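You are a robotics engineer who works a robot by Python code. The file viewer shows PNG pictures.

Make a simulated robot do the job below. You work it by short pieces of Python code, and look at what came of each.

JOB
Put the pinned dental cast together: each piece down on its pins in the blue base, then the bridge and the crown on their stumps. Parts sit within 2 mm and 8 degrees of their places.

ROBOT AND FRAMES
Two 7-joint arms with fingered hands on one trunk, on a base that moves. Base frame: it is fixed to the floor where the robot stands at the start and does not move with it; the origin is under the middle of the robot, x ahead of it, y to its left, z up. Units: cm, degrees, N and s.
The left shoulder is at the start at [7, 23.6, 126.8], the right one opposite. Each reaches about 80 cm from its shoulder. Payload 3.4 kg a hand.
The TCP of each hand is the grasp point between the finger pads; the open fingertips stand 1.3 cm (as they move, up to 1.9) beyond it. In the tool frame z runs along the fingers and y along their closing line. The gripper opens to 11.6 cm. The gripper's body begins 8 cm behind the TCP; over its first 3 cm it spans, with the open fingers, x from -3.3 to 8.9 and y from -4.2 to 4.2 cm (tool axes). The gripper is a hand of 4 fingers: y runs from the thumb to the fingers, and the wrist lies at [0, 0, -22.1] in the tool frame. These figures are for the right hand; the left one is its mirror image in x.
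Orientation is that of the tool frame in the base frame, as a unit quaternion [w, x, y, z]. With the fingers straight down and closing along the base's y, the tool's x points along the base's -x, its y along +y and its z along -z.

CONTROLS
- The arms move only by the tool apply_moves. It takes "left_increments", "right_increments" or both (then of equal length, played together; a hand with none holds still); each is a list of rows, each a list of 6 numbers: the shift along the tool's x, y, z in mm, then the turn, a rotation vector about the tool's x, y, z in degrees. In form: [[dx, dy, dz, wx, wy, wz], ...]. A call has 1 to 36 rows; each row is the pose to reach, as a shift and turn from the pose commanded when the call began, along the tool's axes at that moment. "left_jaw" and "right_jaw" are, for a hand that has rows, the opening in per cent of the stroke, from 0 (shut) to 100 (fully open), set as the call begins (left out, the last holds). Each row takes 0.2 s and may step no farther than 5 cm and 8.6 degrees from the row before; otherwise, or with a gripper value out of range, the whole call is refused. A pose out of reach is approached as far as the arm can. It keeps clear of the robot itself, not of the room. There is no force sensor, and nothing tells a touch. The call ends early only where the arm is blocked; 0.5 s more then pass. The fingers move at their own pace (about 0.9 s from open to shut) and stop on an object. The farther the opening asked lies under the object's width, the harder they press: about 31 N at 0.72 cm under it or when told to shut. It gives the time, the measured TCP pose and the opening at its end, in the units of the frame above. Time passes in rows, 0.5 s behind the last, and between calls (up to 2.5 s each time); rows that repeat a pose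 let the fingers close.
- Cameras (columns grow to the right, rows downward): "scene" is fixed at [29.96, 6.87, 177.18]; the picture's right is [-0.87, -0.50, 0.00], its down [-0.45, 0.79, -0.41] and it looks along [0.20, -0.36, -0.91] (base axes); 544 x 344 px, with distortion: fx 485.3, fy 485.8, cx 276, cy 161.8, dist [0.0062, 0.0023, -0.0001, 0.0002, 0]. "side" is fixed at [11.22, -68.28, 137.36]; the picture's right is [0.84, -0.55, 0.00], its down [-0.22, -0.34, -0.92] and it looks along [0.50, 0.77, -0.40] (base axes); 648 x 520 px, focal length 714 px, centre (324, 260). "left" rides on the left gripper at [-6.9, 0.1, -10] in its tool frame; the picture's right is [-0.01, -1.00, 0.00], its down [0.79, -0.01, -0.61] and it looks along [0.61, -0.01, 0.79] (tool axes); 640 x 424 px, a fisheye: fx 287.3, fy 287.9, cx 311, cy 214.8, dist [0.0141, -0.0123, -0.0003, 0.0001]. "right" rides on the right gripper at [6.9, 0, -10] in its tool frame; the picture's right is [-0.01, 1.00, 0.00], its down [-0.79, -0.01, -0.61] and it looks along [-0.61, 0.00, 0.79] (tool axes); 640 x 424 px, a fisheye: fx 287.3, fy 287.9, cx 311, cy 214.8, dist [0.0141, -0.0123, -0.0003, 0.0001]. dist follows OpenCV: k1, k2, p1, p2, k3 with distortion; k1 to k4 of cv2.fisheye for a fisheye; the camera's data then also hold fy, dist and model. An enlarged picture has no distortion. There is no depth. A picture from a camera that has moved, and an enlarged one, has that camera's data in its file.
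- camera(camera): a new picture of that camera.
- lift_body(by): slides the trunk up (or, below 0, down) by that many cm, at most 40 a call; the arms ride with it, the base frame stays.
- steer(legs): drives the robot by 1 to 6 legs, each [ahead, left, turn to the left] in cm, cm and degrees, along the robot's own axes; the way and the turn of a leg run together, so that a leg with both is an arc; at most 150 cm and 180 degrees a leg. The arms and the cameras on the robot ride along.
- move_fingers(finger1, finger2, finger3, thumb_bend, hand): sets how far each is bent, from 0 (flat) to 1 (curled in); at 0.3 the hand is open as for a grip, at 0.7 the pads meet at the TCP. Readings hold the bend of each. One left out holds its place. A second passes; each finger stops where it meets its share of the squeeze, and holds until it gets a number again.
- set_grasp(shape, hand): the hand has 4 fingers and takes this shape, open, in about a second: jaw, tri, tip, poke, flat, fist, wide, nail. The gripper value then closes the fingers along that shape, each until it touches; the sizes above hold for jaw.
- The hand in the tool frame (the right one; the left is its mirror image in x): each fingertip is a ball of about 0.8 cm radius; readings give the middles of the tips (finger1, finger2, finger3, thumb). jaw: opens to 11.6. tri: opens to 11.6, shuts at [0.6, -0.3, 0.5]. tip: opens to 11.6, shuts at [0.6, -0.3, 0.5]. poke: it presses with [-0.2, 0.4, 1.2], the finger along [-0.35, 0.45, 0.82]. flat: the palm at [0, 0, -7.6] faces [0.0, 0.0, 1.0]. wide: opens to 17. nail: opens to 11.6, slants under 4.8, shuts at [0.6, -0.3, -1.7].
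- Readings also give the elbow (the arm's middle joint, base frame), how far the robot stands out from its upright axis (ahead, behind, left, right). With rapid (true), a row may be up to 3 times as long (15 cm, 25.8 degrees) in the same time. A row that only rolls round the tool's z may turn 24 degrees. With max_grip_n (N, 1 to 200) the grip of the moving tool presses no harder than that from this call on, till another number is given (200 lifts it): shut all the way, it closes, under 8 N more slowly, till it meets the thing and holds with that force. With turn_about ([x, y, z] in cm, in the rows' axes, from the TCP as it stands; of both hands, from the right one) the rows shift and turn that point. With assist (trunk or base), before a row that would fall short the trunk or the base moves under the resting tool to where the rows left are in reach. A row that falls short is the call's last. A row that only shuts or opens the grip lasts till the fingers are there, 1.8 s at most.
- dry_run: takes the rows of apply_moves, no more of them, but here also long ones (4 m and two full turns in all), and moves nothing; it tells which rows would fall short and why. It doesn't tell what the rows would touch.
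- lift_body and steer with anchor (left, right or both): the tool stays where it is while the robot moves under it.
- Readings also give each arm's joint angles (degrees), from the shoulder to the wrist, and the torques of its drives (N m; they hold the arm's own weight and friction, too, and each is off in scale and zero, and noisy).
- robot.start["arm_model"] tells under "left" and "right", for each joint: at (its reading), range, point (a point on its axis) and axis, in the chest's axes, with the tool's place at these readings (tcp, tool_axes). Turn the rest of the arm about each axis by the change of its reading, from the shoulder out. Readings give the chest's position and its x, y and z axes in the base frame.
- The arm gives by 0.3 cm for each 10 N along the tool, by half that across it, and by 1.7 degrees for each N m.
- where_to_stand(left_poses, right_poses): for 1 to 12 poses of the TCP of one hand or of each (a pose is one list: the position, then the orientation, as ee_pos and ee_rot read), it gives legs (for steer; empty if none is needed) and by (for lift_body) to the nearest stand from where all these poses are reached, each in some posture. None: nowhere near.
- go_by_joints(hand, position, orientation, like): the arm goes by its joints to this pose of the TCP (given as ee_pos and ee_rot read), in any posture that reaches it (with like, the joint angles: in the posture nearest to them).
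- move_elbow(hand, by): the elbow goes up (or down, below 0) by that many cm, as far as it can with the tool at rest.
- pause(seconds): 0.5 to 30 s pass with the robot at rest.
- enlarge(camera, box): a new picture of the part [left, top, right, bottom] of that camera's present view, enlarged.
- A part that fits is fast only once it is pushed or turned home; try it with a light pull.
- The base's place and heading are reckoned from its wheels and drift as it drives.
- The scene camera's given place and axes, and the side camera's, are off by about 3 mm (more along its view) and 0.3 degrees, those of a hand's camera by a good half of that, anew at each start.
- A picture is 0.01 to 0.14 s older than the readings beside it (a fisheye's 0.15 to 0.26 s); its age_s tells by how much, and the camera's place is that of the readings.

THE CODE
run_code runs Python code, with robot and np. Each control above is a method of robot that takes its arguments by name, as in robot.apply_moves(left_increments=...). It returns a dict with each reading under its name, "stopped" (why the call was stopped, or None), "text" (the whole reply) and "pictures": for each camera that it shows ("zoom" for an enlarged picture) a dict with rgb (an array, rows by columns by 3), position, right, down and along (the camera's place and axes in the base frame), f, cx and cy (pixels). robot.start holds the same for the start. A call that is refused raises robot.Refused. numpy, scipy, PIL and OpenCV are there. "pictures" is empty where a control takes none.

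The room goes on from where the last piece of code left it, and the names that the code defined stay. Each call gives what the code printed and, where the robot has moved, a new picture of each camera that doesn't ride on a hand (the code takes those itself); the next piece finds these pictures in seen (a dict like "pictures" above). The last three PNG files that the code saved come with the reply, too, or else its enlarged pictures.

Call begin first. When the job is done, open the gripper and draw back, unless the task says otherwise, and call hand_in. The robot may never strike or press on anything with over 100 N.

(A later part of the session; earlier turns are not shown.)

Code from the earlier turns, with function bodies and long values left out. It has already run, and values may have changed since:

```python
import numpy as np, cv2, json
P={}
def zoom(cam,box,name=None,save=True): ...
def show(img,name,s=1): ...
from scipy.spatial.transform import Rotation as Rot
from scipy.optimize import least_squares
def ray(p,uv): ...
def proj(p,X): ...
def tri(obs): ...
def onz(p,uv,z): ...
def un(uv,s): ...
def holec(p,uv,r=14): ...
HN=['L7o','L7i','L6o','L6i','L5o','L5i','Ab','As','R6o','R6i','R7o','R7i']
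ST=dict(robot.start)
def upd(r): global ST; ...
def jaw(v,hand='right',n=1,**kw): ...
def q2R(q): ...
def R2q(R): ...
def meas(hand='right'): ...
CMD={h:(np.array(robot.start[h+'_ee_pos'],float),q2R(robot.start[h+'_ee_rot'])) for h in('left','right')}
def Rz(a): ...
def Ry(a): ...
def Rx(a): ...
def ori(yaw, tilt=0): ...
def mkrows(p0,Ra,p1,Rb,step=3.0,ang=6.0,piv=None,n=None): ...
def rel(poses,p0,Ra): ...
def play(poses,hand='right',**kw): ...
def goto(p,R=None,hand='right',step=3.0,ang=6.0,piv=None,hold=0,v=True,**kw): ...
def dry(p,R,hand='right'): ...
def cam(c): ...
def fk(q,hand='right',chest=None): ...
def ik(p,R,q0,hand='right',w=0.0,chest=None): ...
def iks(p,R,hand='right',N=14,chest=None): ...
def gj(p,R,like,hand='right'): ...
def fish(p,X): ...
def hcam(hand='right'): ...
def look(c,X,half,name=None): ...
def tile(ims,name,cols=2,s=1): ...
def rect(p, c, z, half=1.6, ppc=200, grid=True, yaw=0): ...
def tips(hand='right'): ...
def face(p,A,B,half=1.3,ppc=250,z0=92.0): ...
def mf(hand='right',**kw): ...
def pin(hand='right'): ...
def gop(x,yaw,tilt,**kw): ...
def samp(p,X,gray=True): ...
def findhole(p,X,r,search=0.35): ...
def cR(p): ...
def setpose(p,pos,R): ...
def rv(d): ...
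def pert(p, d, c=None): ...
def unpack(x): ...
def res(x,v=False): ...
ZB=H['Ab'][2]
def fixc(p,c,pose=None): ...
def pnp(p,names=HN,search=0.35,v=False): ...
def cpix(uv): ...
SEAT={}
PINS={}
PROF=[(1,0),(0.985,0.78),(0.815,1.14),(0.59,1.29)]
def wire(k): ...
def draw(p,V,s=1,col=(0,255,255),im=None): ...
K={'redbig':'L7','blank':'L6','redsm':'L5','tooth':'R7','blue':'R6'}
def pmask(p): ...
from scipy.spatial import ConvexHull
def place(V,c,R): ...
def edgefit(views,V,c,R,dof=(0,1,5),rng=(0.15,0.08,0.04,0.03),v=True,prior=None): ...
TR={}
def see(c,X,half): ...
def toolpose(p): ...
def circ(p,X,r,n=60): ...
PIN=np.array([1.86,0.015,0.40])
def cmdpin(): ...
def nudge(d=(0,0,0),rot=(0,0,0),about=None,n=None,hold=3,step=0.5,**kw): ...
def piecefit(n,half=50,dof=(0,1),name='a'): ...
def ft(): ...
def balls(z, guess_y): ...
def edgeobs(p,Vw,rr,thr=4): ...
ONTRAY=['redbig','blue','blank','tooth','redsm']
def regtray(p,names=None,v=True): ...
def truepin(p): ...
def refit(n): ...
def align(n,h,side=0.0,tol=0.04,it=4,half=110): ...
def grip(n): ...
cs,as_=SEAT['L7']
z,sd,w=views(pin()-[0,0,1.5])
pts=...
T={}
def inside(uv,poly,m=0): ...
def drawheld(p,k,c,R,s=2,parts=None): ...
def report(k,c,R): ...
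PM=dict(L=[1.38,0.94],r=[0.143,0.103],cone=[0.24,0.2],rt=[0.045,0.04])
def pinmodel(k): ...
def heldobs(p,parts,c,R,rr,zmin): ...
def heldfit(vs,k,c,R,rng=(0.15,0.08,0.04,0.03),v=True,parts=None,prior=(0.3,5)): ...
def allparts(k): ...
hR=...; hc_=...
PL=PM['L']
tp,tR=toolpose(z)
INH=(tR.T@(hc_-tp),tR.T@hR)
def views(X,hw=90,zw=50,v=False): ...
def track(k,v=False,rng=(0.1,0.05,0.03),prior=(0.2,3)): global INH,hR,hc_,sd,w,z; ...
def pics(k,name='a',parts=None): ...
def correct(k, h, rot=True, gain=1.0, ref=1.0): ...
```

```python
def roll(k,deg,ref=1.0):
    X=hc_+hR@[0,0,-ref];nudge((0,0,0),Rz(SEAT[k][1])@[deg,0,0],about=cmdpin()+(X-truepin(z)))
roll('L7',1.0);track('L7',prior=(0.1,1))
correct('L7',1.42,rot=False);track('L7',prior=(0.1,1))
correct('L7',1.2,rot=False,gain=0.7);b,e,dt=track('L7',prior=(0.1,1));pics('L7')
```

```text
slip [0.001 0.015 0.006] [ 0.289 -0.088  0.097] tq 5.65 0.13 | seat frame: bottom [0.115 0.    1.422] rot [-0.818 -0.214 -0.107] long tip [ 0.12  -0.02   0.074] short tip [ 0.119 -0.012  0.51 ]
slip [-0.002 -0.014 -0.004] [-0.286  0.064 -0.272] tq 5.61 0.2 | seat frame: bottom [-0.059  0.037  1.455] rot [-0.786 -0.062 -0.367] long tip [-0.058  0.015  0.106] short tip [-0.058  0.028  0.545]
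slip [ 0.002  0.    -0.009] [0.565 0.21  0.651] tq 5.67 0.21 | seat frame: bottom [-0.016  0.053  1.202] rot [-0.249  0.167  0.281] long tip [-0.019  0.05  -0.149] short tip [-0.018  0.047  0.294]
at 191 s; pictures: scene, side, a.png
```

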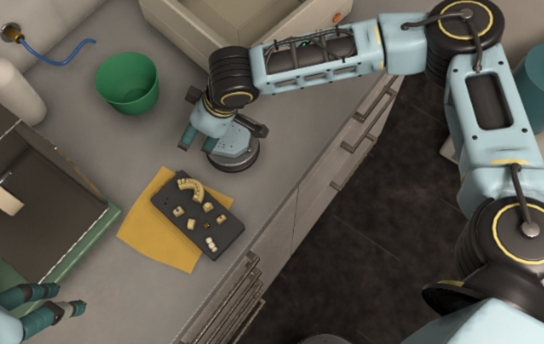

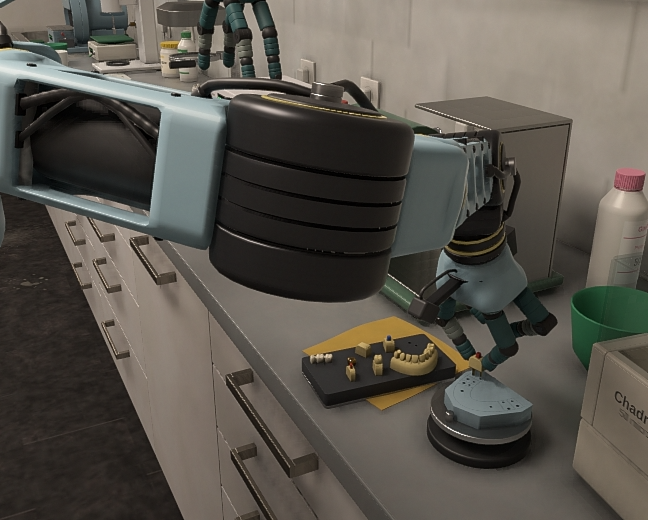

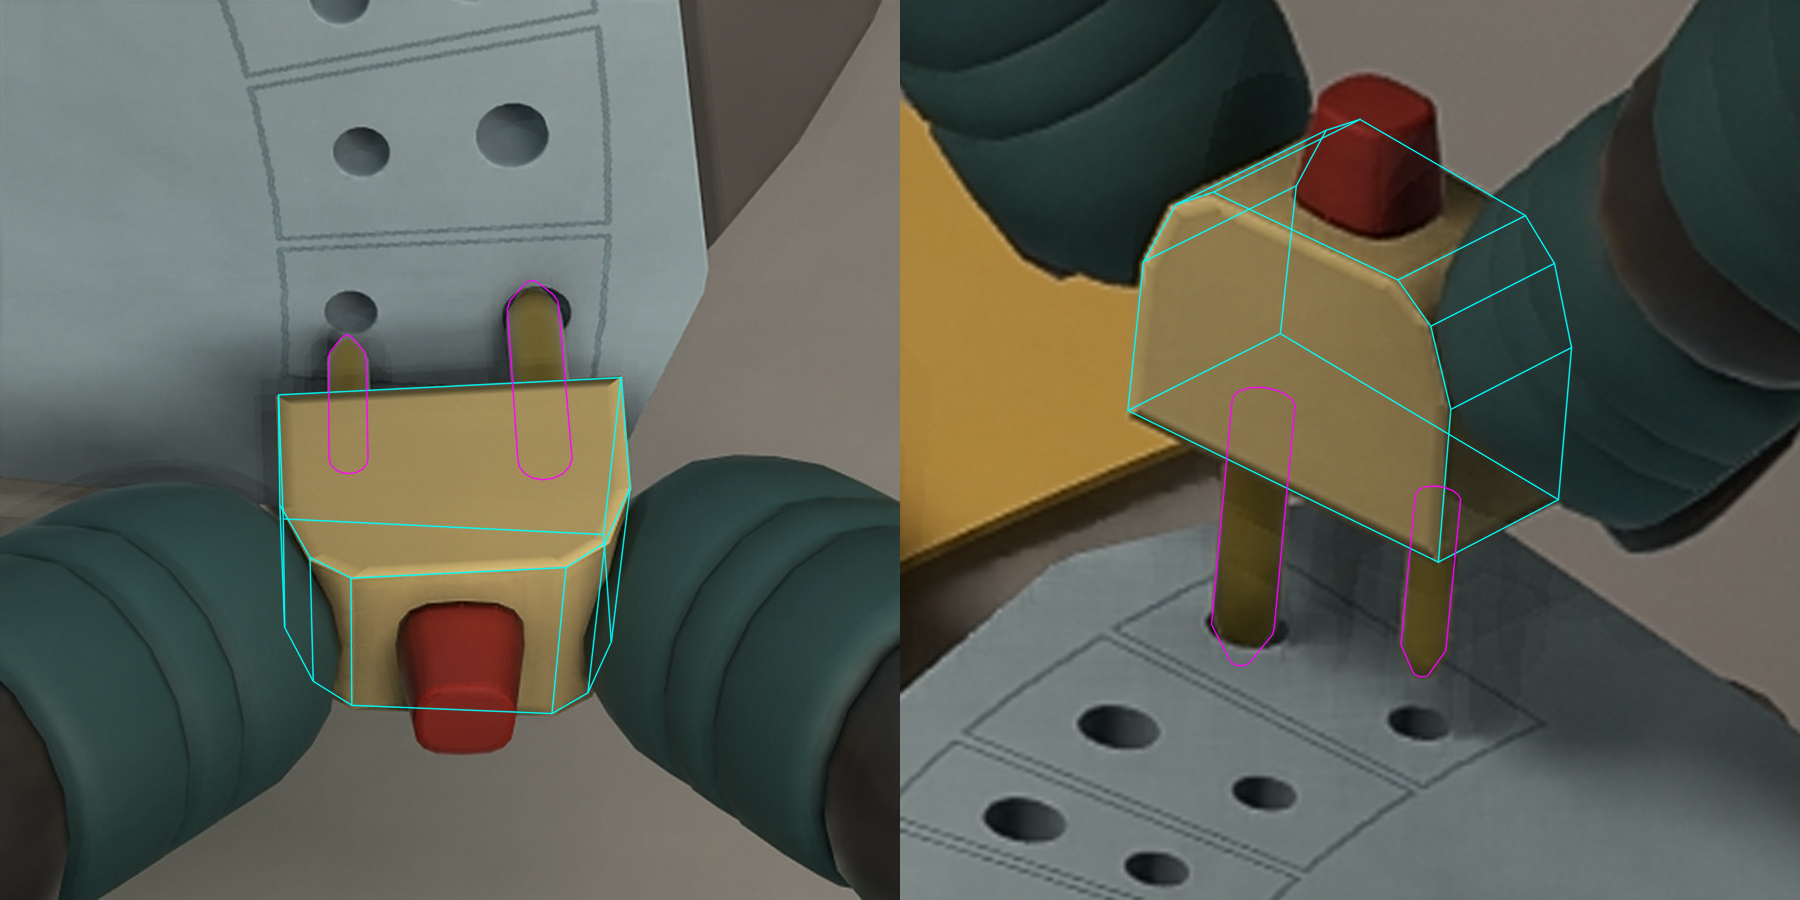

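```python
def descend(k,hs,gain=0.5):
    for h in hs:
        c_old=INH[0].copy();R_old=INH[1].copy()
        correct(k,h,rot=False,gain=gain,ref=min(0.9,max(h,0.2)));b,e,dt=track(k,prior=(0.1,1))
        if np.linalg.norm(INH[0]-c_old)>0.08 or np.degrees(Rot.from_matrix(INH[1]@R_old.T).magnitude())>3 or b[2]-h>0.13: print('** check');break
descend('L7',[0.97,0.72,0.45,0.2]);pics('L7')
```

```text
slip [ 0.015 -0.009 -0.022] [ 0.125 -0.568  0.281] tq 5.56 0.18 | seat frame: bottom [-0.028 -0.023  0.946] rot [-0.126 -0.414  0.567] long tip [-0.019 -0.021 -0.4  ] short tip [-0.022 -0.03   0.032]
slip [0.007 0.045 0.022] [ 1.212 -0.374 -0.136] tq 5.57 0.17 | seat frame: bottom [-0.033 -0.037  0.757] rot [ 1.107 -0.802  0.411] long tip [-0.014 -0.007 -0.585] short tip [-0.02  -0.023 -0.159]
slip [-0.007 -0.036 -0.017] [-0.045  0.756  0.057] tq 5.6 0.16 | seat frame: bottom [-0.031 -0.003  0.449] rot [ 1.031 -0.053  0.476] long tip [-0.03   0.026 -0.901] short tip [-0.03   0.01  -0.462]
slip [-0.015  0.019  0.013] [ 0.246  0.556 -0.018] tq 5.58 0.19 | seat frame: bottom [0.003 0.039 0.196] rot [1.302 0.488 0.456] long tip [-0.009  0.074 -1.158] short tip [-0.005  0.056 -0.71 ]
at 196 s; pictures: scene, side, a.png
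```

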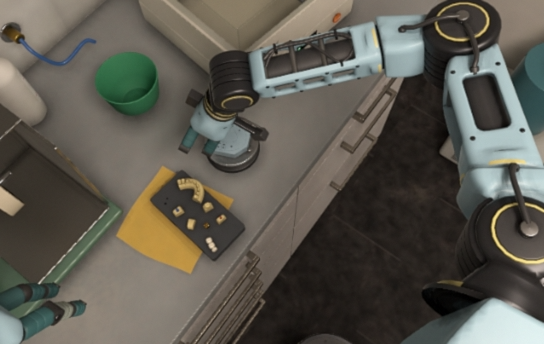

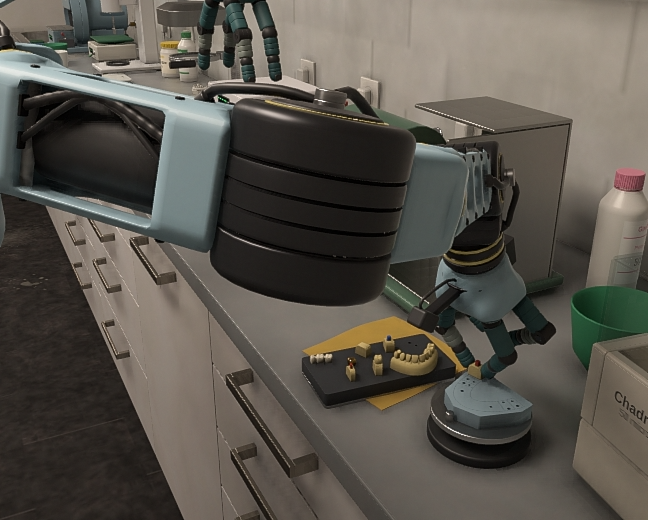

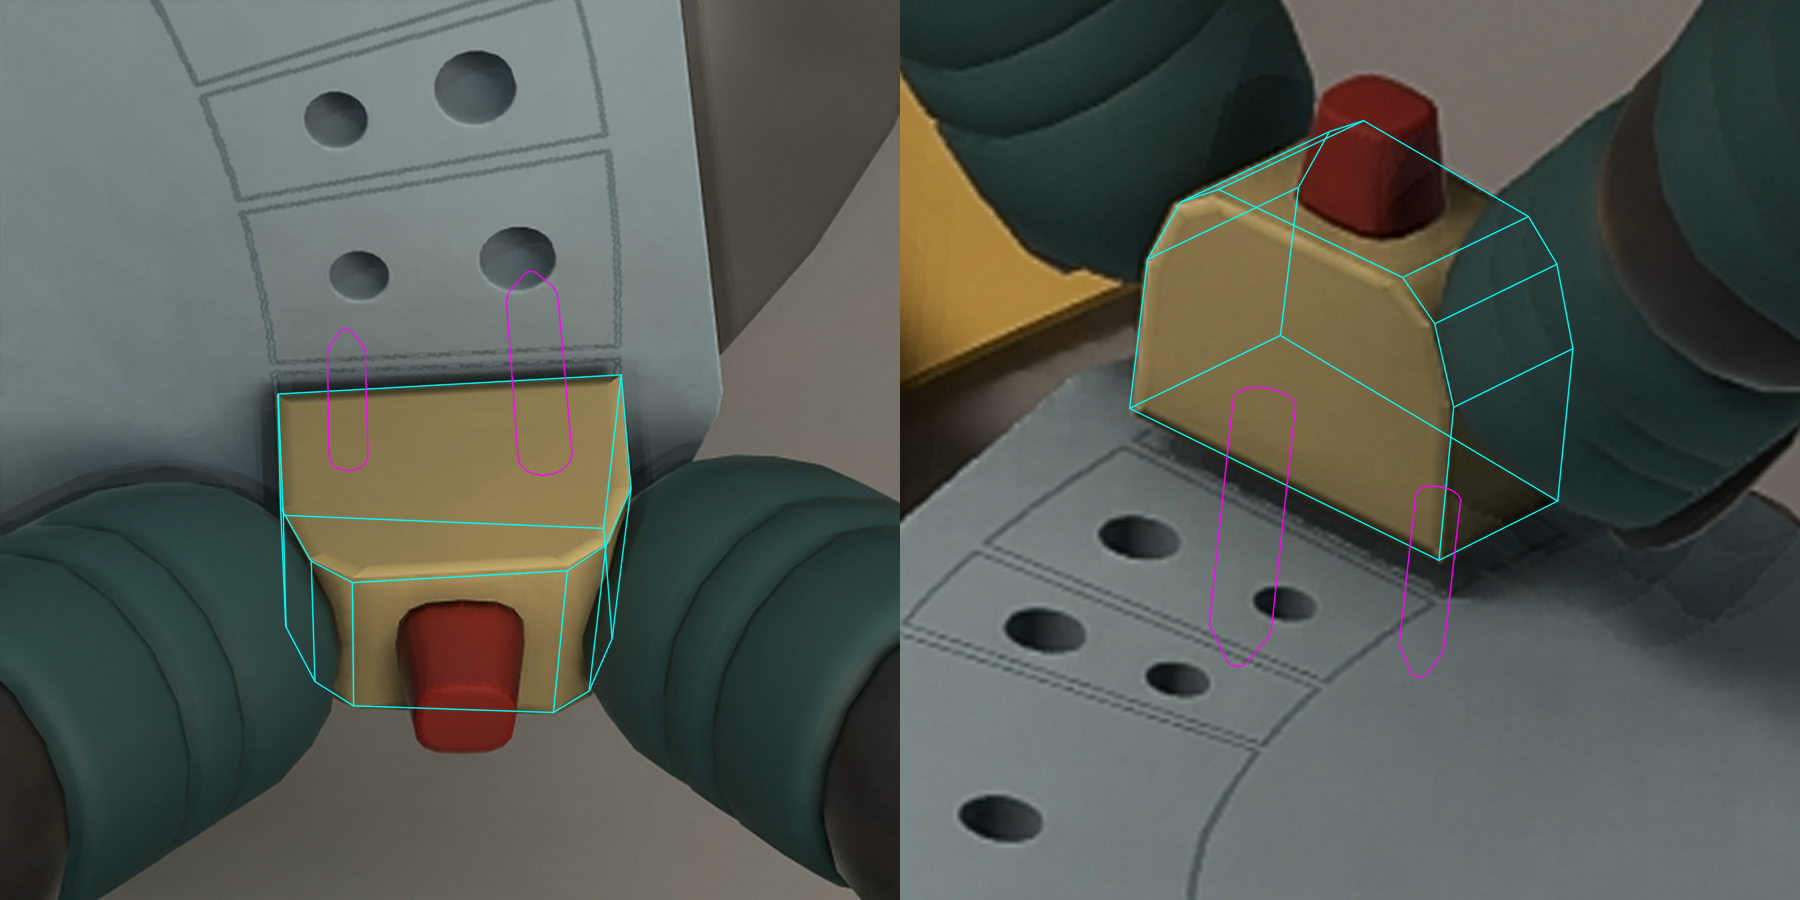

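```python
descend('L7',[-0.04],gain=0.3);nudge((0,0,-0.08));track('L7',prior=(0.1,1))
nudge((0,0,0.06))
mf(finger1=0.625,thumb_bend=0.625);ft()
nudge((0,0,2.2),step=0.4)
def seated(k,name='a'):
    global z,sd,w,hc_,hR
    cs,a=SEAT[k];z,sd,w=views(cs+[0,0,.7]);hc_,hR=heldfit([z,sd],k,cs+[0,0,0.02],Rz(a),(0.12,0.06,0.03),parts=[wire(k).reshape(-1,3)],prior=(0.2,2));report(k,hc_,hR);pics(k,name,parts=[wire(k).reshape(-1,3)])
seated('L7')
```

```text
slip [-0.002 -0.001  0.037] [ 0.16  -0.274 -0.269] tq 4.77 -0.05 | seat frame: bottom [-0.005 -0.     0.011] rot [1.449 0.207 0.209] long tip [-0.01   0.036 -1.34 ] short tip [-0.009  0.021 -0.897]
slip [0.001 0.002 0.009] [ 0.202  0.    -0.085] tq 4.81 0.09 | seat frame: bottom [ 0.    -0.011  0.002] rot [1.711 0.199 0.113] long tip [-0.005  0.03  -1.349] short tip [-0.003  0.015 -0.906]
{'finger1': 0.625, 'thumb_bend': 0.625} w 2.2 [[1.85, 2.03, 0.52], [-1.85, 1.91, -1.7], [-1.83, -1.93, -1.62], [1.86, -1.79, 0.52]] [0.62, 0.67, 0.67, 0.63]
tips [1.85, 2.03, 0.52] [1.86, -1.79, 0.52] pin [ 60.434 -22.781  96.344] err [0.051 0.038 0.044] tq [8.98, 1.21, 4.99, 0.48, -0.04, 0.2, 0.01]
heldfit [[(141, -0.005)], [(107, -0.004)]] med 0.0048
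seat frame: bottom [-0.015 -0.015 -0.007] rot [ 2.204 -0.099  0.414] long tip [-0.013  0.041 -1.356] short tip [-0.013  0.016 -0.918]
at 202 s; pictures: scene, side, a.png
```

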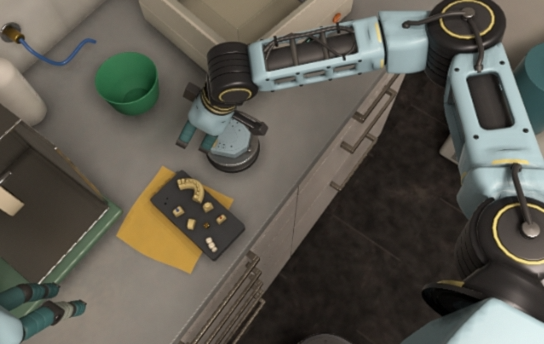

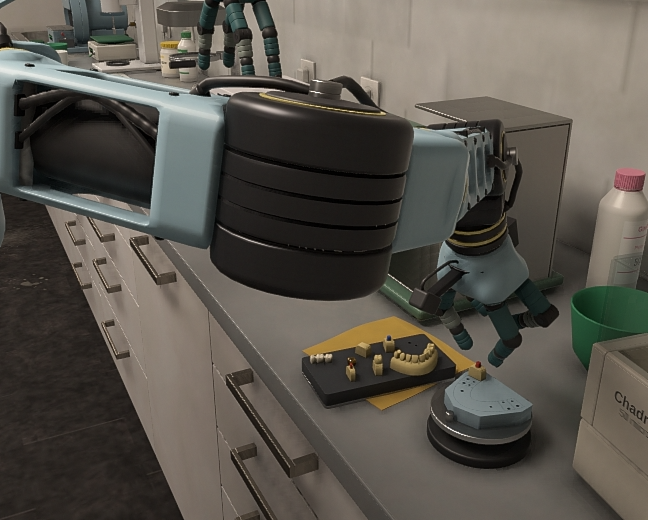

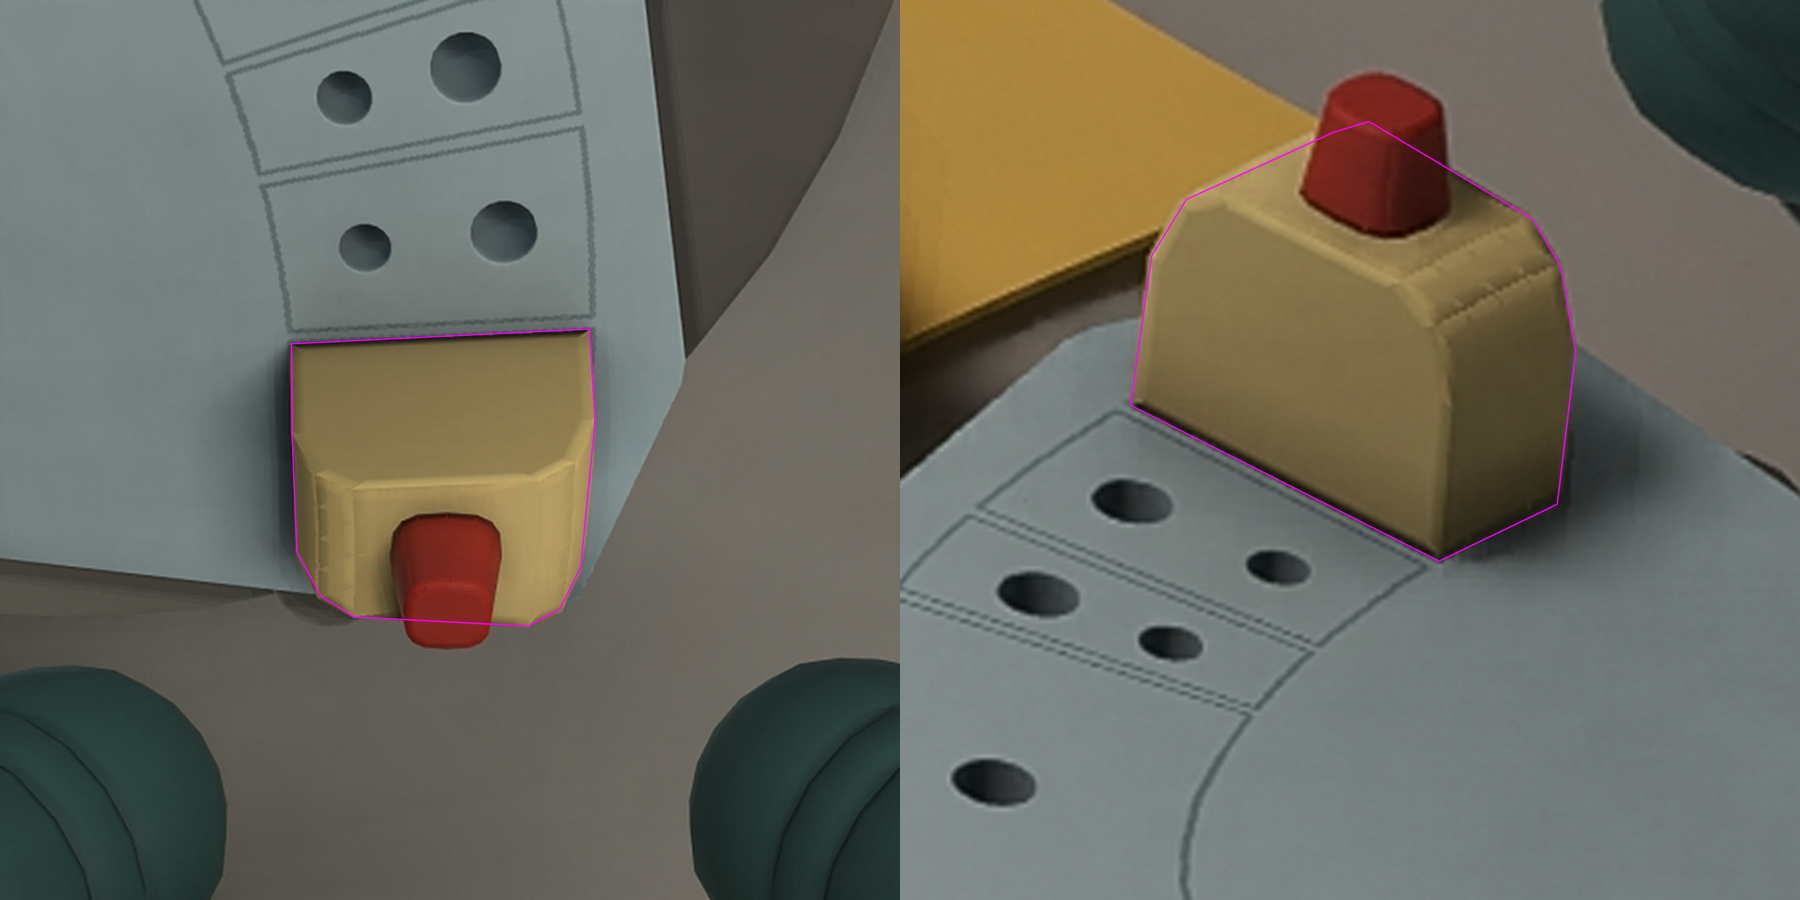

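```python
PROF0=list(PROF);cs,a=SEAT['L7'];c_=cs+Rz(a)@[-0.015,-0.015,0];R_=Rz(a)
for it in range(2):
    O=[(p,heldobs(p,[wire('L7').reshape(-1,3)],c_,R_,0.06,0)) for p in(z,sd)]
    def f(x):
        global PROF
        PROF=[(x[3],0),(x[4],x[5]),(x[6],x[7]),(x[8],x[9])];V=[wire('L7').reshape(-1,3)];e=[]
        for p,o in O:
            X=np.array([V[j][a]*(1-t)+V[j][b]*t for _,_,_,j,(a,b,t) in o]);U=np.array([q[1] for q in o]);N=np.array([q[2] for q in o])
            e.append(((proj(p,place(X,c_+[x[0],x[1],0],Rz(x[2])@R_))-U)*N).sum(1))
        return np.r_[np.concatenate(e),(x[3:]-[1,.985,.78,.815,1.14,.59,1.29])*0.15]
    s=least_squares(f,[0,0,0,1,.985,.78,.815,1.14,.59,1.29],loss='cauchy',f_scale=0.01);f(s.x);print(s.x,np.median(np.abs(s.fun)));c_=c_+[s.x[0],s.x[1],0];R_=Rz(s.x[2])@R_
hc_,hR=heldfit([z,sd],'L7',c_,R_,(0.06,0.03),parts=[wire('L7').reshape(-1,3)],prior=(0.2,2));report('L7',hc_,hR)
def turnto(x,yaw0,yaw1,tilt0,tilt1=None,x0=None,step=6.0,test=False):
    tilt1=tilt0 if tilt1 is None else tilt1;x0=cmdpin();x=np.array(x,float);n=int(max(abs(yaw1-yaw0)/step,np.linalg.norm(x-x0)/1.5,abs(tilt1-tilt0)/4))+1;ps=[]
    for s_ in np.arange(1,n+1)/n:
        R=ori(yaw0+(yaw1-yaw0)*s_,tilt0+(tilt1-tilt0)*s_);ps.append((x0+(x-x0)*s_-R@PIN,R))
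    if test: print(robot.dry_run(right_increments=rel(ps,*CMD['right']))['text']);return
    play(ps);print('at',pin(),ST['right_joint angles'],ST['right_elbow'])
gop([57,-16,101],5,20,v=False)
c,a=TR['blank'];turnto(c+[0,0,8],5,a-90,20,test=True)
```

```text
[ 0.007 -0.003  0.178  1.007  0.989  0.812  0.825  1.181  0.598  1.315] 0.0029522077165765985
[ 0.    -0.    -0.046  1.008  0.988  0.821  0.828  1.176  0.598  1.316] 0.0026291866267227314
heldfit [[(101, -0.001)], [(55, 0.0)]] med 0.0031
seat frame: bottom [-0.02  -0.022 -0.008] rot [0.47  0.278 0.275] long tip [-0.027 -0.008 -1.361] short tip [-0.025 -0.017 -0.916]
every row is in reach
right fingertips at the last pose, as now bent (base frame): [[56.7, -9.8, 100.0], [54.0, -10.6, 103.3], [52.8, -6.9, 103.3], [55.4, -6.0, 100.0]]
at 203 s; pictures: scene, side
```

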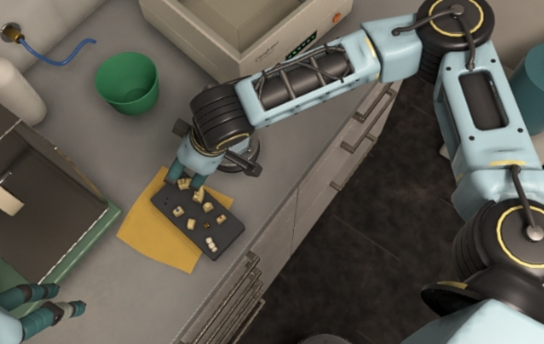

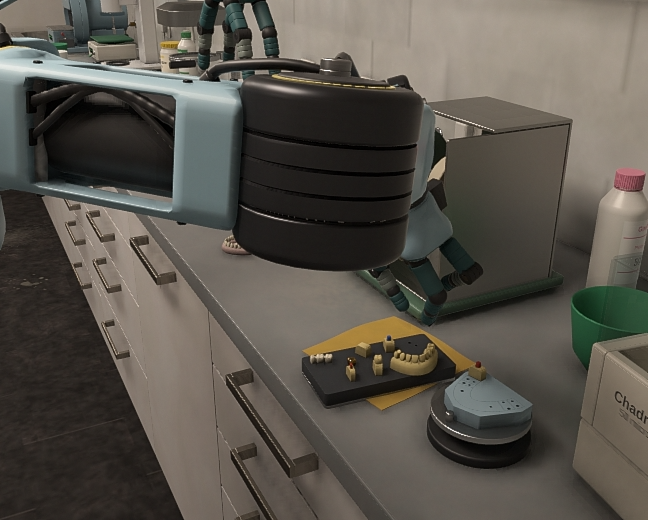

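```python
for n in ONTRAY:
    vs=[P['side_tray1'] if n!='redsm' else P['side_tray2'],P['sc_tray2']]
    c,R=edgefit(vs,wire(K[n]),TR[n][0],Rz(TR[n][1]),dof=(0,1,2,5),rng=(0.05,0.03));TR[n]=(c,np.degrees(np.arctan2(R[1,0],R[0,0])))
c,a=TR['blank'];turnto(c+[0,0,8],5,a-90,20)
gop(c+[0,0,2.4],a-90,20,hold=3,step=1.0)
z=align('blank',2.4,it=2)
def drawtray(z,name='a',s=2):
    im=None
    for n in ONTRAY: im=draw(z,place(wire(K[n]),TR[n][0],Rz(TR[n][1])),s,im=im)
    show(im,name)
drawtray(z)
```

```text
fit n 194 med 0.007 bias -0.0009 [59.356 -8.735 92.04 ] [-112.19    0.      0.  ]
fit n 194 med 0.0079 bias -0.001 [56.018 -8.023 92.054] [-71.844   0.      0.   ]
fit n 181 med 0.007 bias -0.0001 [ 55.14  -12.166  92.051] [60.802  0.     0.   ]
fit n 187 med 0.0069 bias 0.0014 [ 51.81  -11.458  92.028] [71.342  0.     0.   ]
at [ 55.972  -7.879 100.139] [80.1, 31.1, -86.1, 81.0, 92.5, -104.5, 122.8] [39.55, -27.07, 123.59]
right at [54.59 -8.43 95.53] err [0.107 0.081 0.064] [-0.141  0.276 -0.142] q [74.8, 29.4, -88.0, 77.1, 88.3, -99.2, 120.3]
pinch in piece frame [-0.178  0.079  2.407] tq6 -0.2
pinch in piece frame [-0.005  0.014  2.406] tq6 -0.26
at 212 s; pictures: scene, side, a.png
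```

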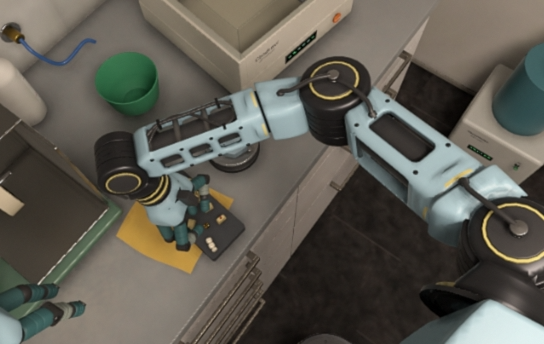

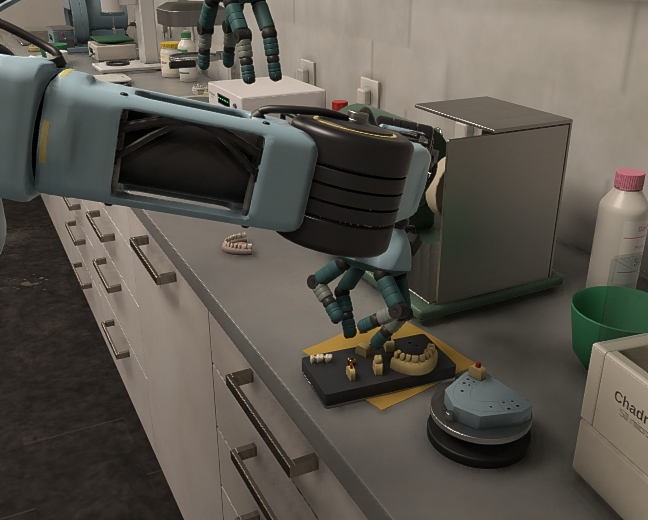

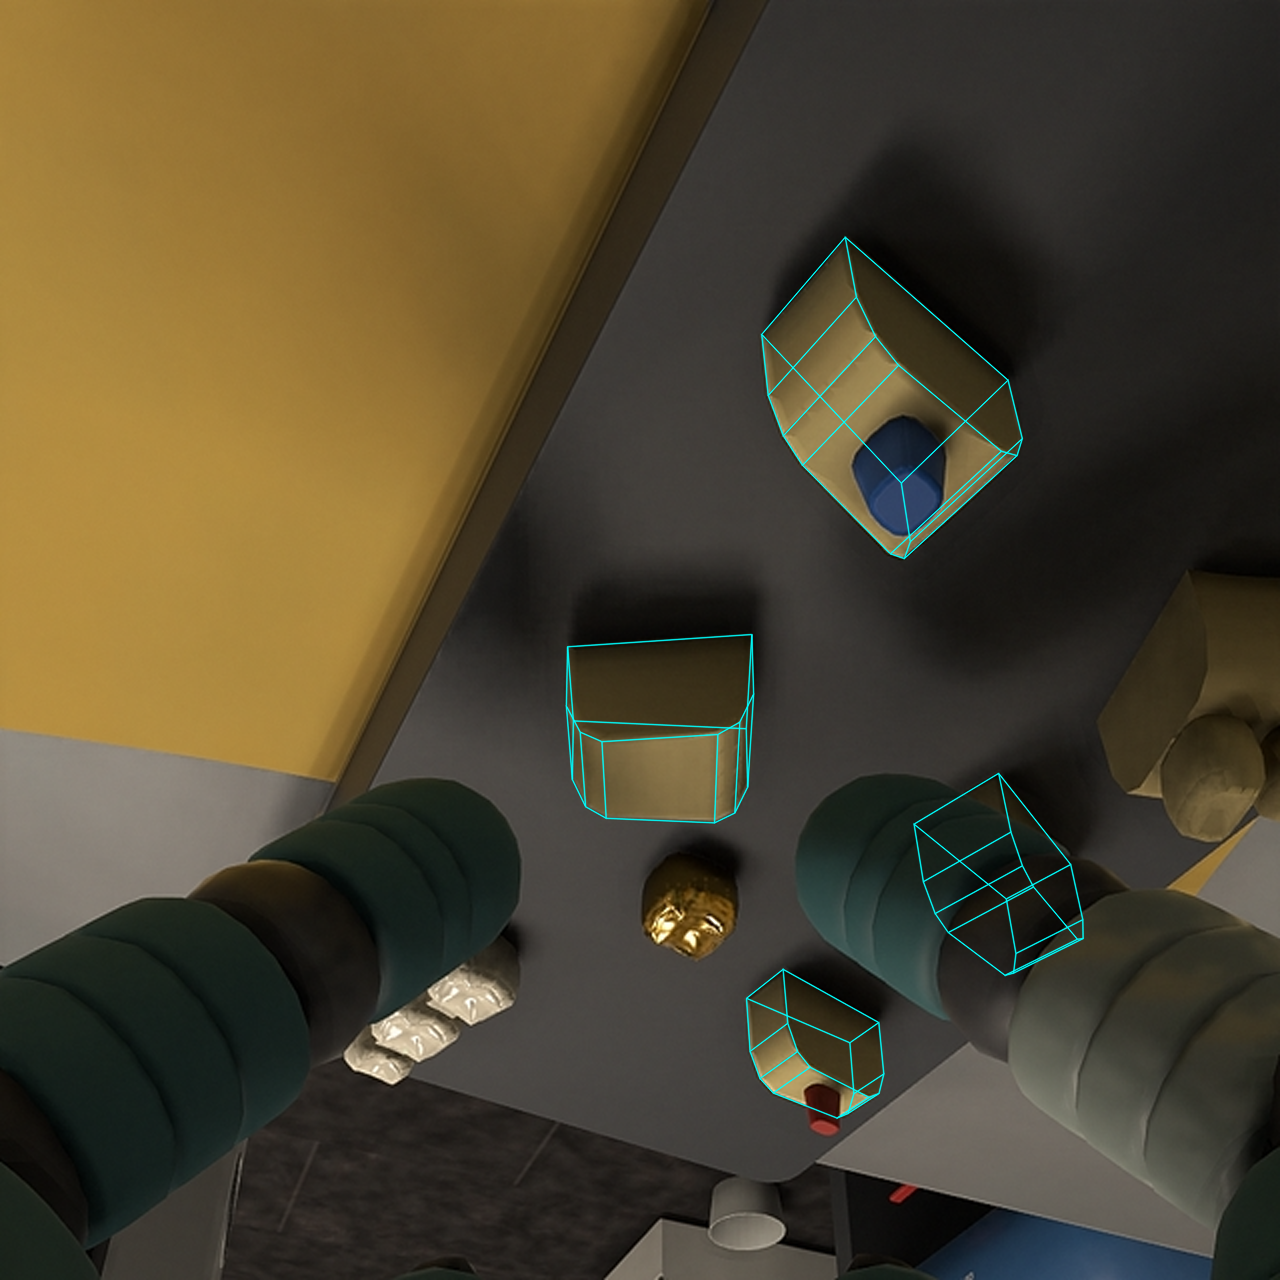

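```python
def pinch(seq=((0.645,0.645),(0.66,0.66),(0.675,0.668))):
    for f1,th in seq: upd(robot.move_fingers(hand='right',finger1=f1,thumb_bend=th))
    upd(robot.pause(seconds=0.6));ft()
def snap(X=None): 
    X=pin()-[0,0,.5] if X is None else X
    return [see('right',X,55),see('side',X,54)]
nudge((0,0,-1.05),step=0.3);z=align('blank',1.13)
ims=snap();pinch();ims+=snap();nudge((0,0,0.4),step=0.1);ft();ims+=snap()
tile(ims[0::2]+ims[1::2],'a',3)
```

```text
pinch in piece frame [-0.012 -0.034  1.381] tq6 -0.26
pinch in piece frame [-0.057  0.038  1.098] tq6 -0.22
pinch in piece frame [ 0.003 -0.03   1.136] tq6 -0.26
tips [1.95, 1.21, 0.44] [1.92, -1.55, 0.42] pin [55.982 -8.119 93.289] err [-0.035  0.164  0.112] tq [12.81, -0.61, 4.84, 0.78, 0.24, -0.06, -0.06]
tips [1.95, 1.21, 0.44] [1.92, -1.55, 0.42] pin [56.003 -8.115 93.473] err [-0.014  0.168 -0.104] tq [13.05, -0.16, 4.94, 0.55, 0.14, -0.24, -0.05]
at 221 s; pictures: scene, side, a.png
```

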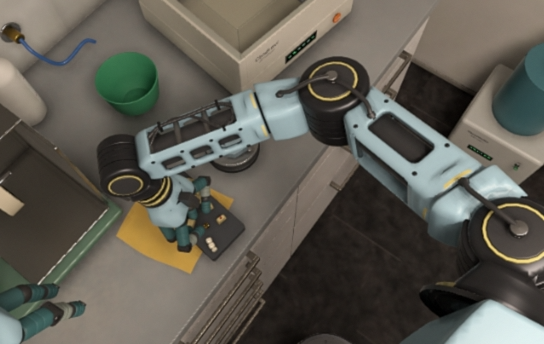

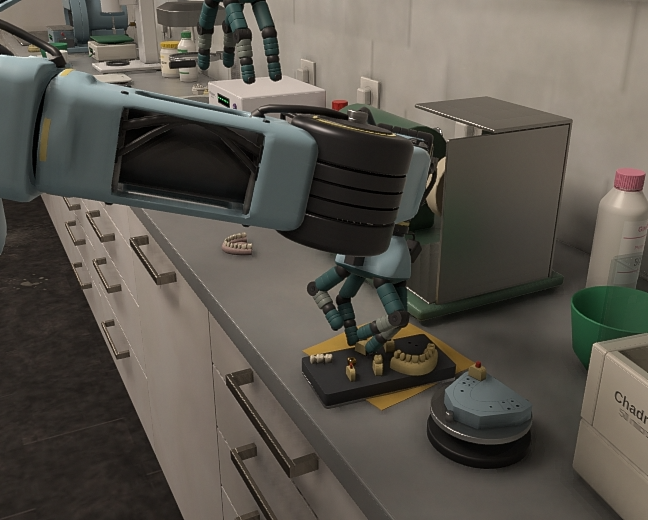

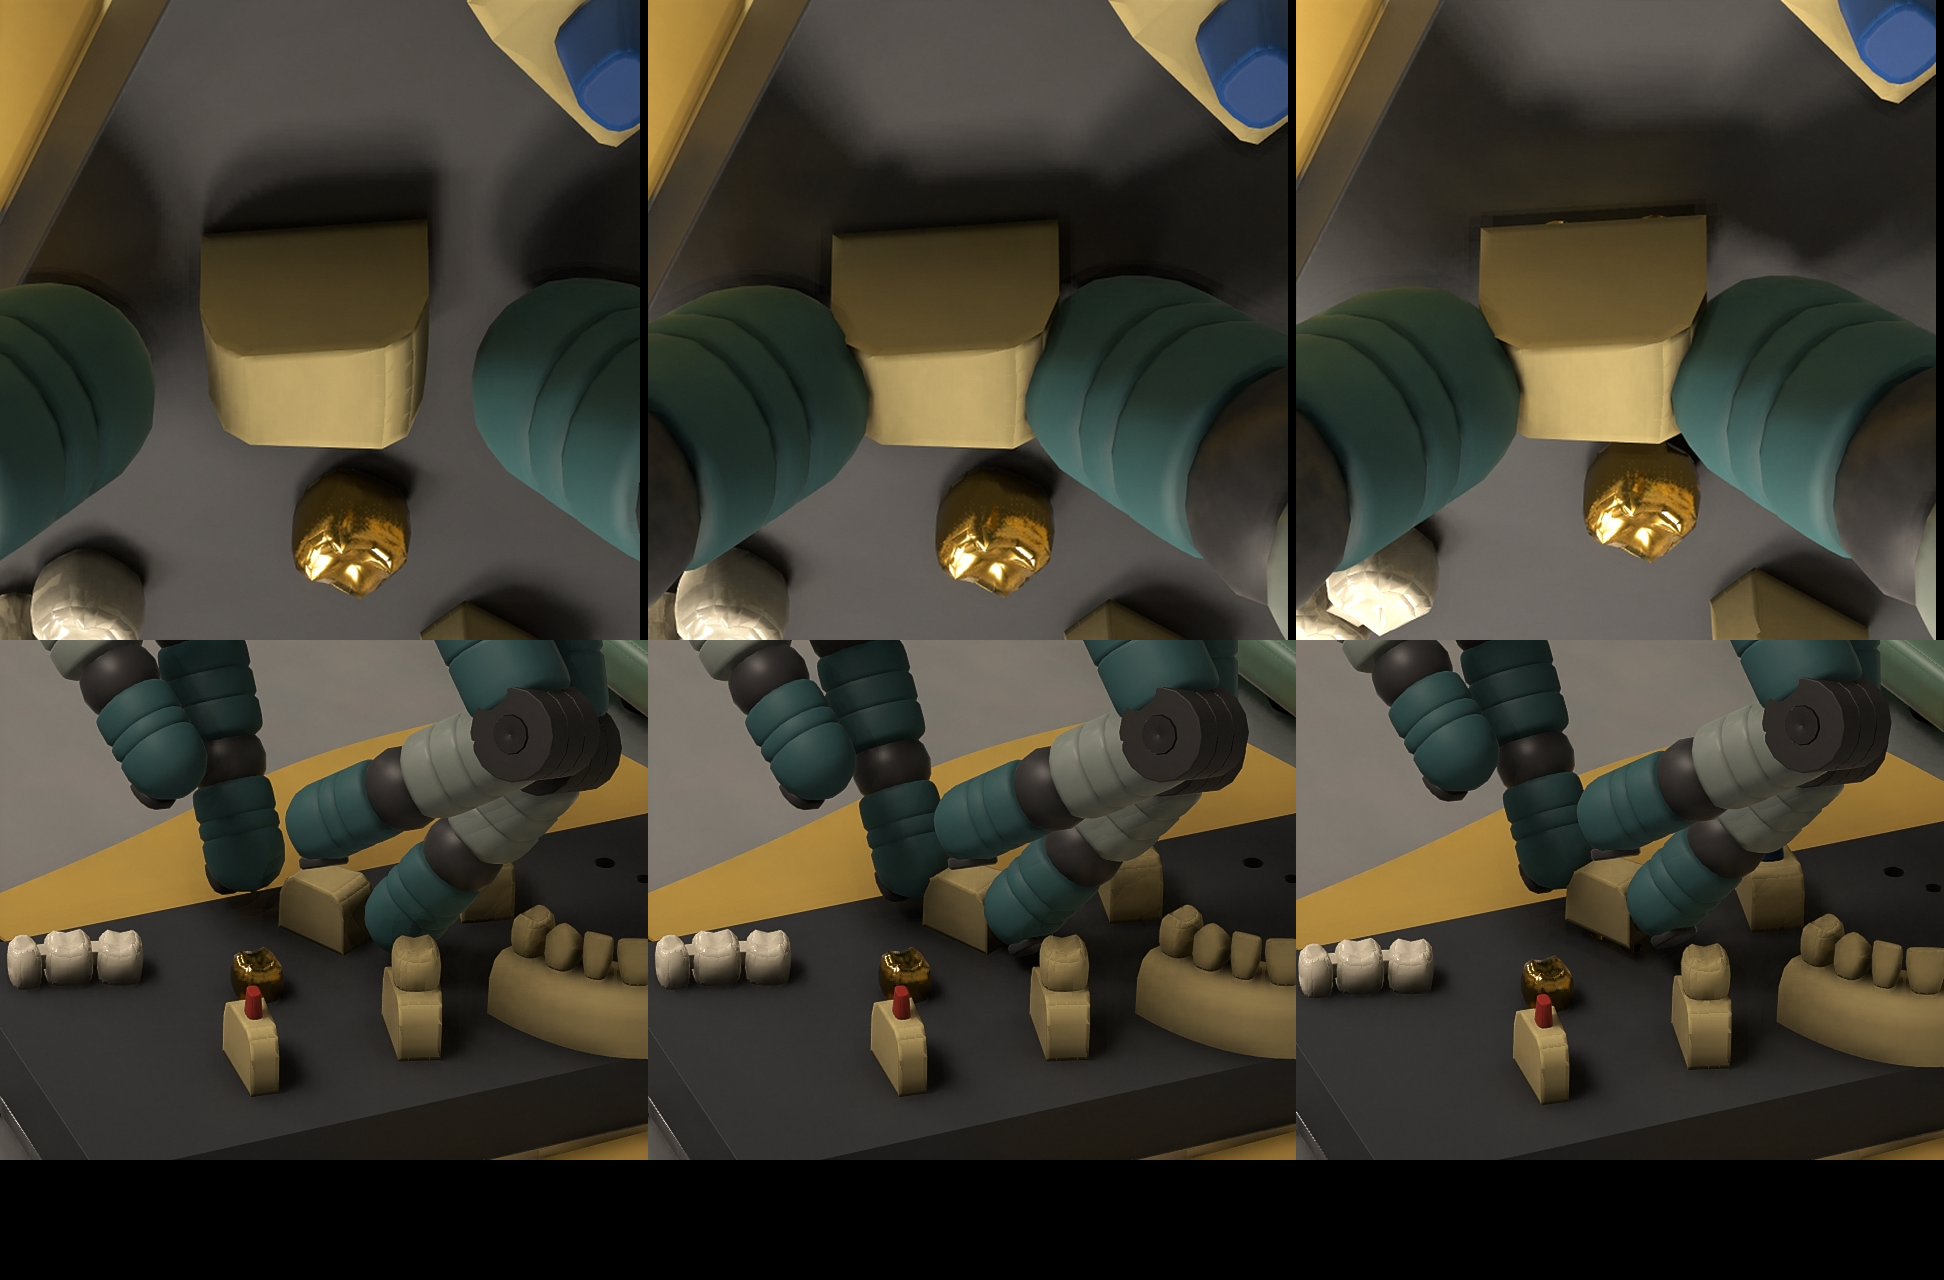

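```python
nudge((0,0,0.7),step=0.12);ims=snap();nudge((0,0,1.3),step=0.2);ft();ims+=snap()
tile(ims[0::2]+ims[1::2],'a',2)
```

```text
tips [1.95, 1.21, 0.44] [1.92, -1.55, 0.42] pin [55.933 -8.145 95.563] err [-0.084  0.138 -0.014] tq [13.33, -0.43, 5.05, 0.8, 0.17, -0.34, 0.0]
at 225 s; pictures: scene, side, a.png
```

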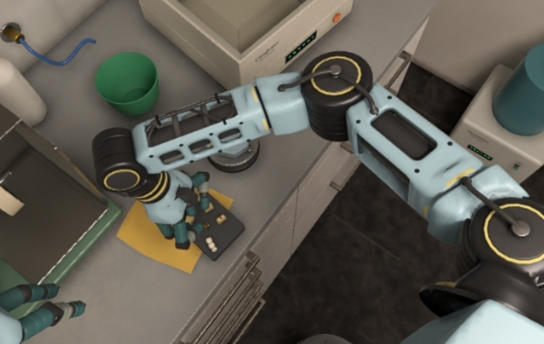

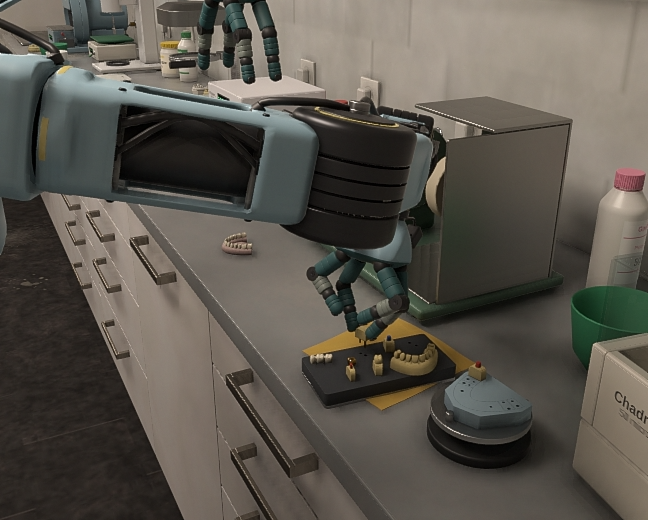

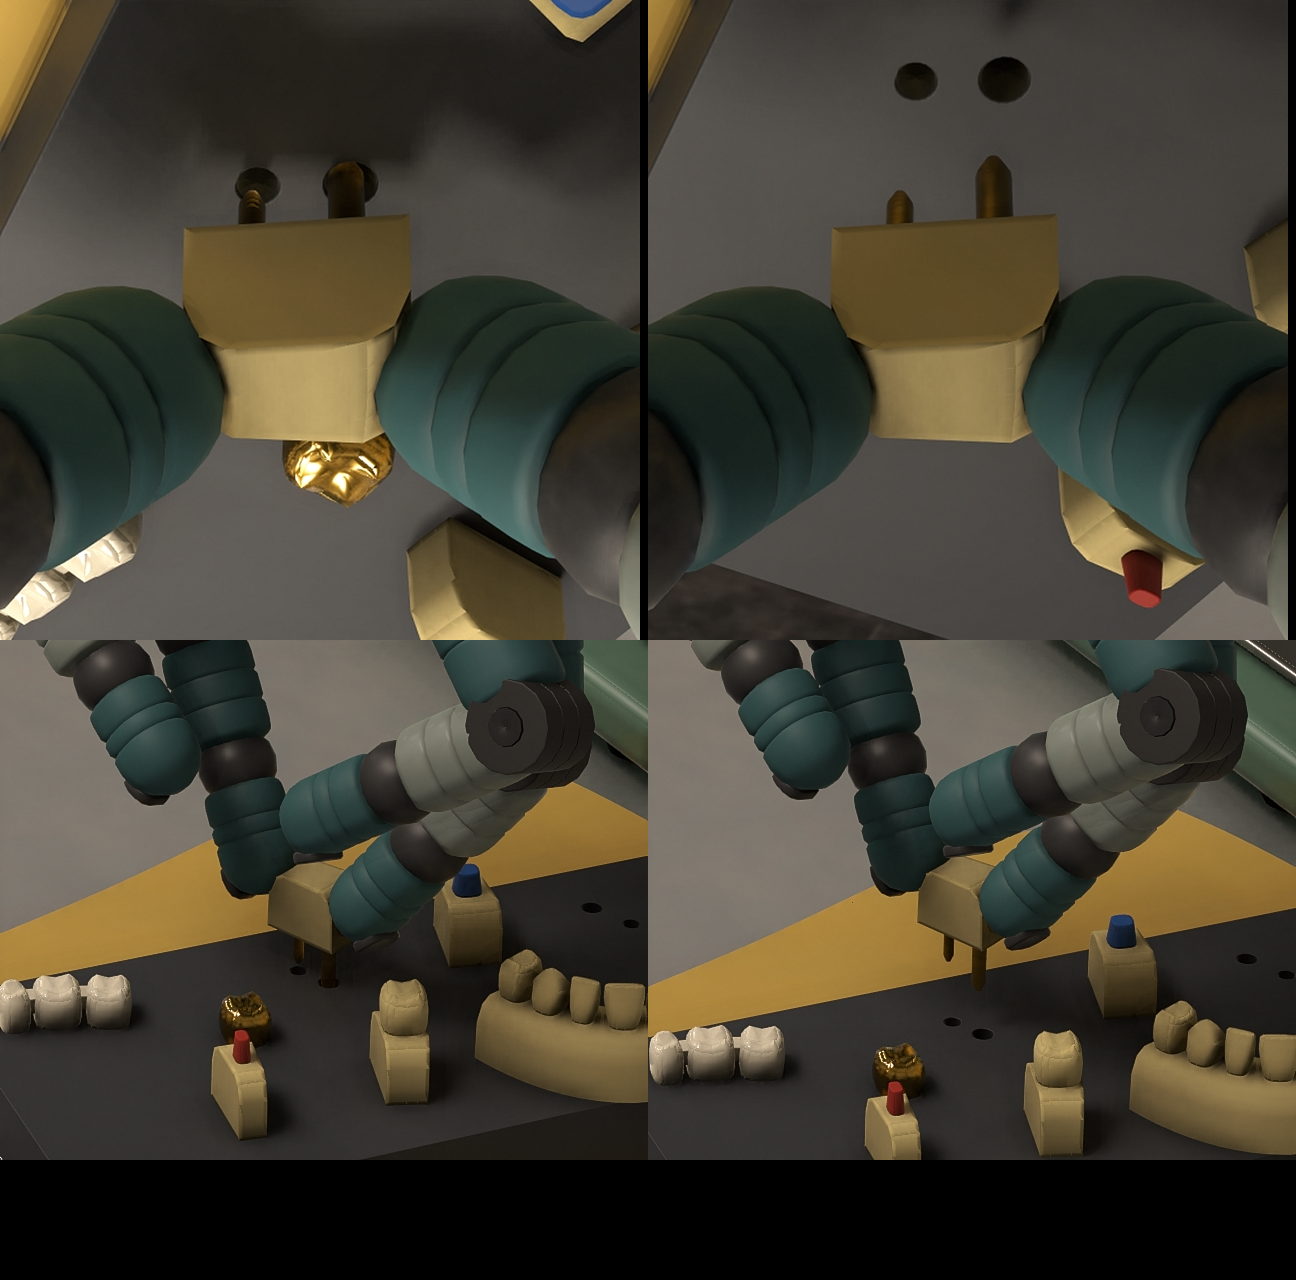

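```python
ONTRAY.remove('blank');HN_ALL=list(HN);FREE=[n for n in HN if not n.startswith('L7')]
def views(X,hw=90,zw=50,v=False):
    w,det=pnp(see('right',np.array([58.8,-25.5,ZB])*0.55+0.45*X,hw),names=FREE,v=v)
    if len(det)<4: print('only',len(det),'holes')
    z=setpose(see('right',X,zw),w['position'],cR(w));return z,see('side',X,54),w
nudge((0,0,2.2),step=0.6,hold=0)
k='L6';cs,as_=SEAT[k]
turnto(cmdpin()+[0,-1,0.5],TR['blank'][1]-90,as_-90,20,step=4)
gop([57.5,-14,100.3],as_-90,20,step=1.0,v=False);gop(cs+[0,0,5.0],as_-90,20,step=1.0,v=False);gop(cs+[-0.1,0,3.1],as_-90,20,step=0.4,hold=3)
def first(k,yaw=None):
    global INH
    tp,tR=meas();INH=(tR.T@(pin()-[0,0,1.17]-tp),tR.T@Rz(SEAT[k][1]))
    track(k,True,rng=(0.2,0.12,0.06,0.03),prior=(0.3,4));track(k,True,prior=(0.2,3));pics(k)
first(k)
```

```text
at [56.055 -9.247 98.51 ] [90.0, 52.3, -103.6, 114.7, 67.3, -65.5, -34.6] [34.0, -35.38, 126.95]
right at [ 60.82 -22.53  99.44] err [0.029 0.015 0.102] [-0.072  0.063 -0.083] q [87.8, 67.8, -101.3, 105.0, 75.9, -59.5, -61.7]
heldfit [[(66, -0.001), (18, 0.006), (0, None)], [(22, 0.021), (21, -0.003), (0, None)]] med 0.0047
slip [-0.144  0.036 -0.122] [-0.64   0.212  0.207] tq 5.59 0.2 | seat frame: bottom [-0.054  0.11   1.889] rot [-0.641  0.251  0.249] long tip [-0.06   0.097  0.537] short tip [-0.058  0.099  0.981]
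heldfit [[(67, -0.003), (18, 0.006), (0, None)], [(22, 0.009), (21, -0.006), (0, None)]] med 0.0057
slip [-0.004 -0.031 -0.039] [ 0.322  0.017 -0.14 ] tq 5.59 0.2 | seat frame: bottom [-0.058  0.081  1.852] rot [-0.339  0.249  0.119] long tip [-0.064  0.074  0.5  ] short tip [-0.062  0.075  0.943]
at 242 s; pictures: scene, side, a.png
```

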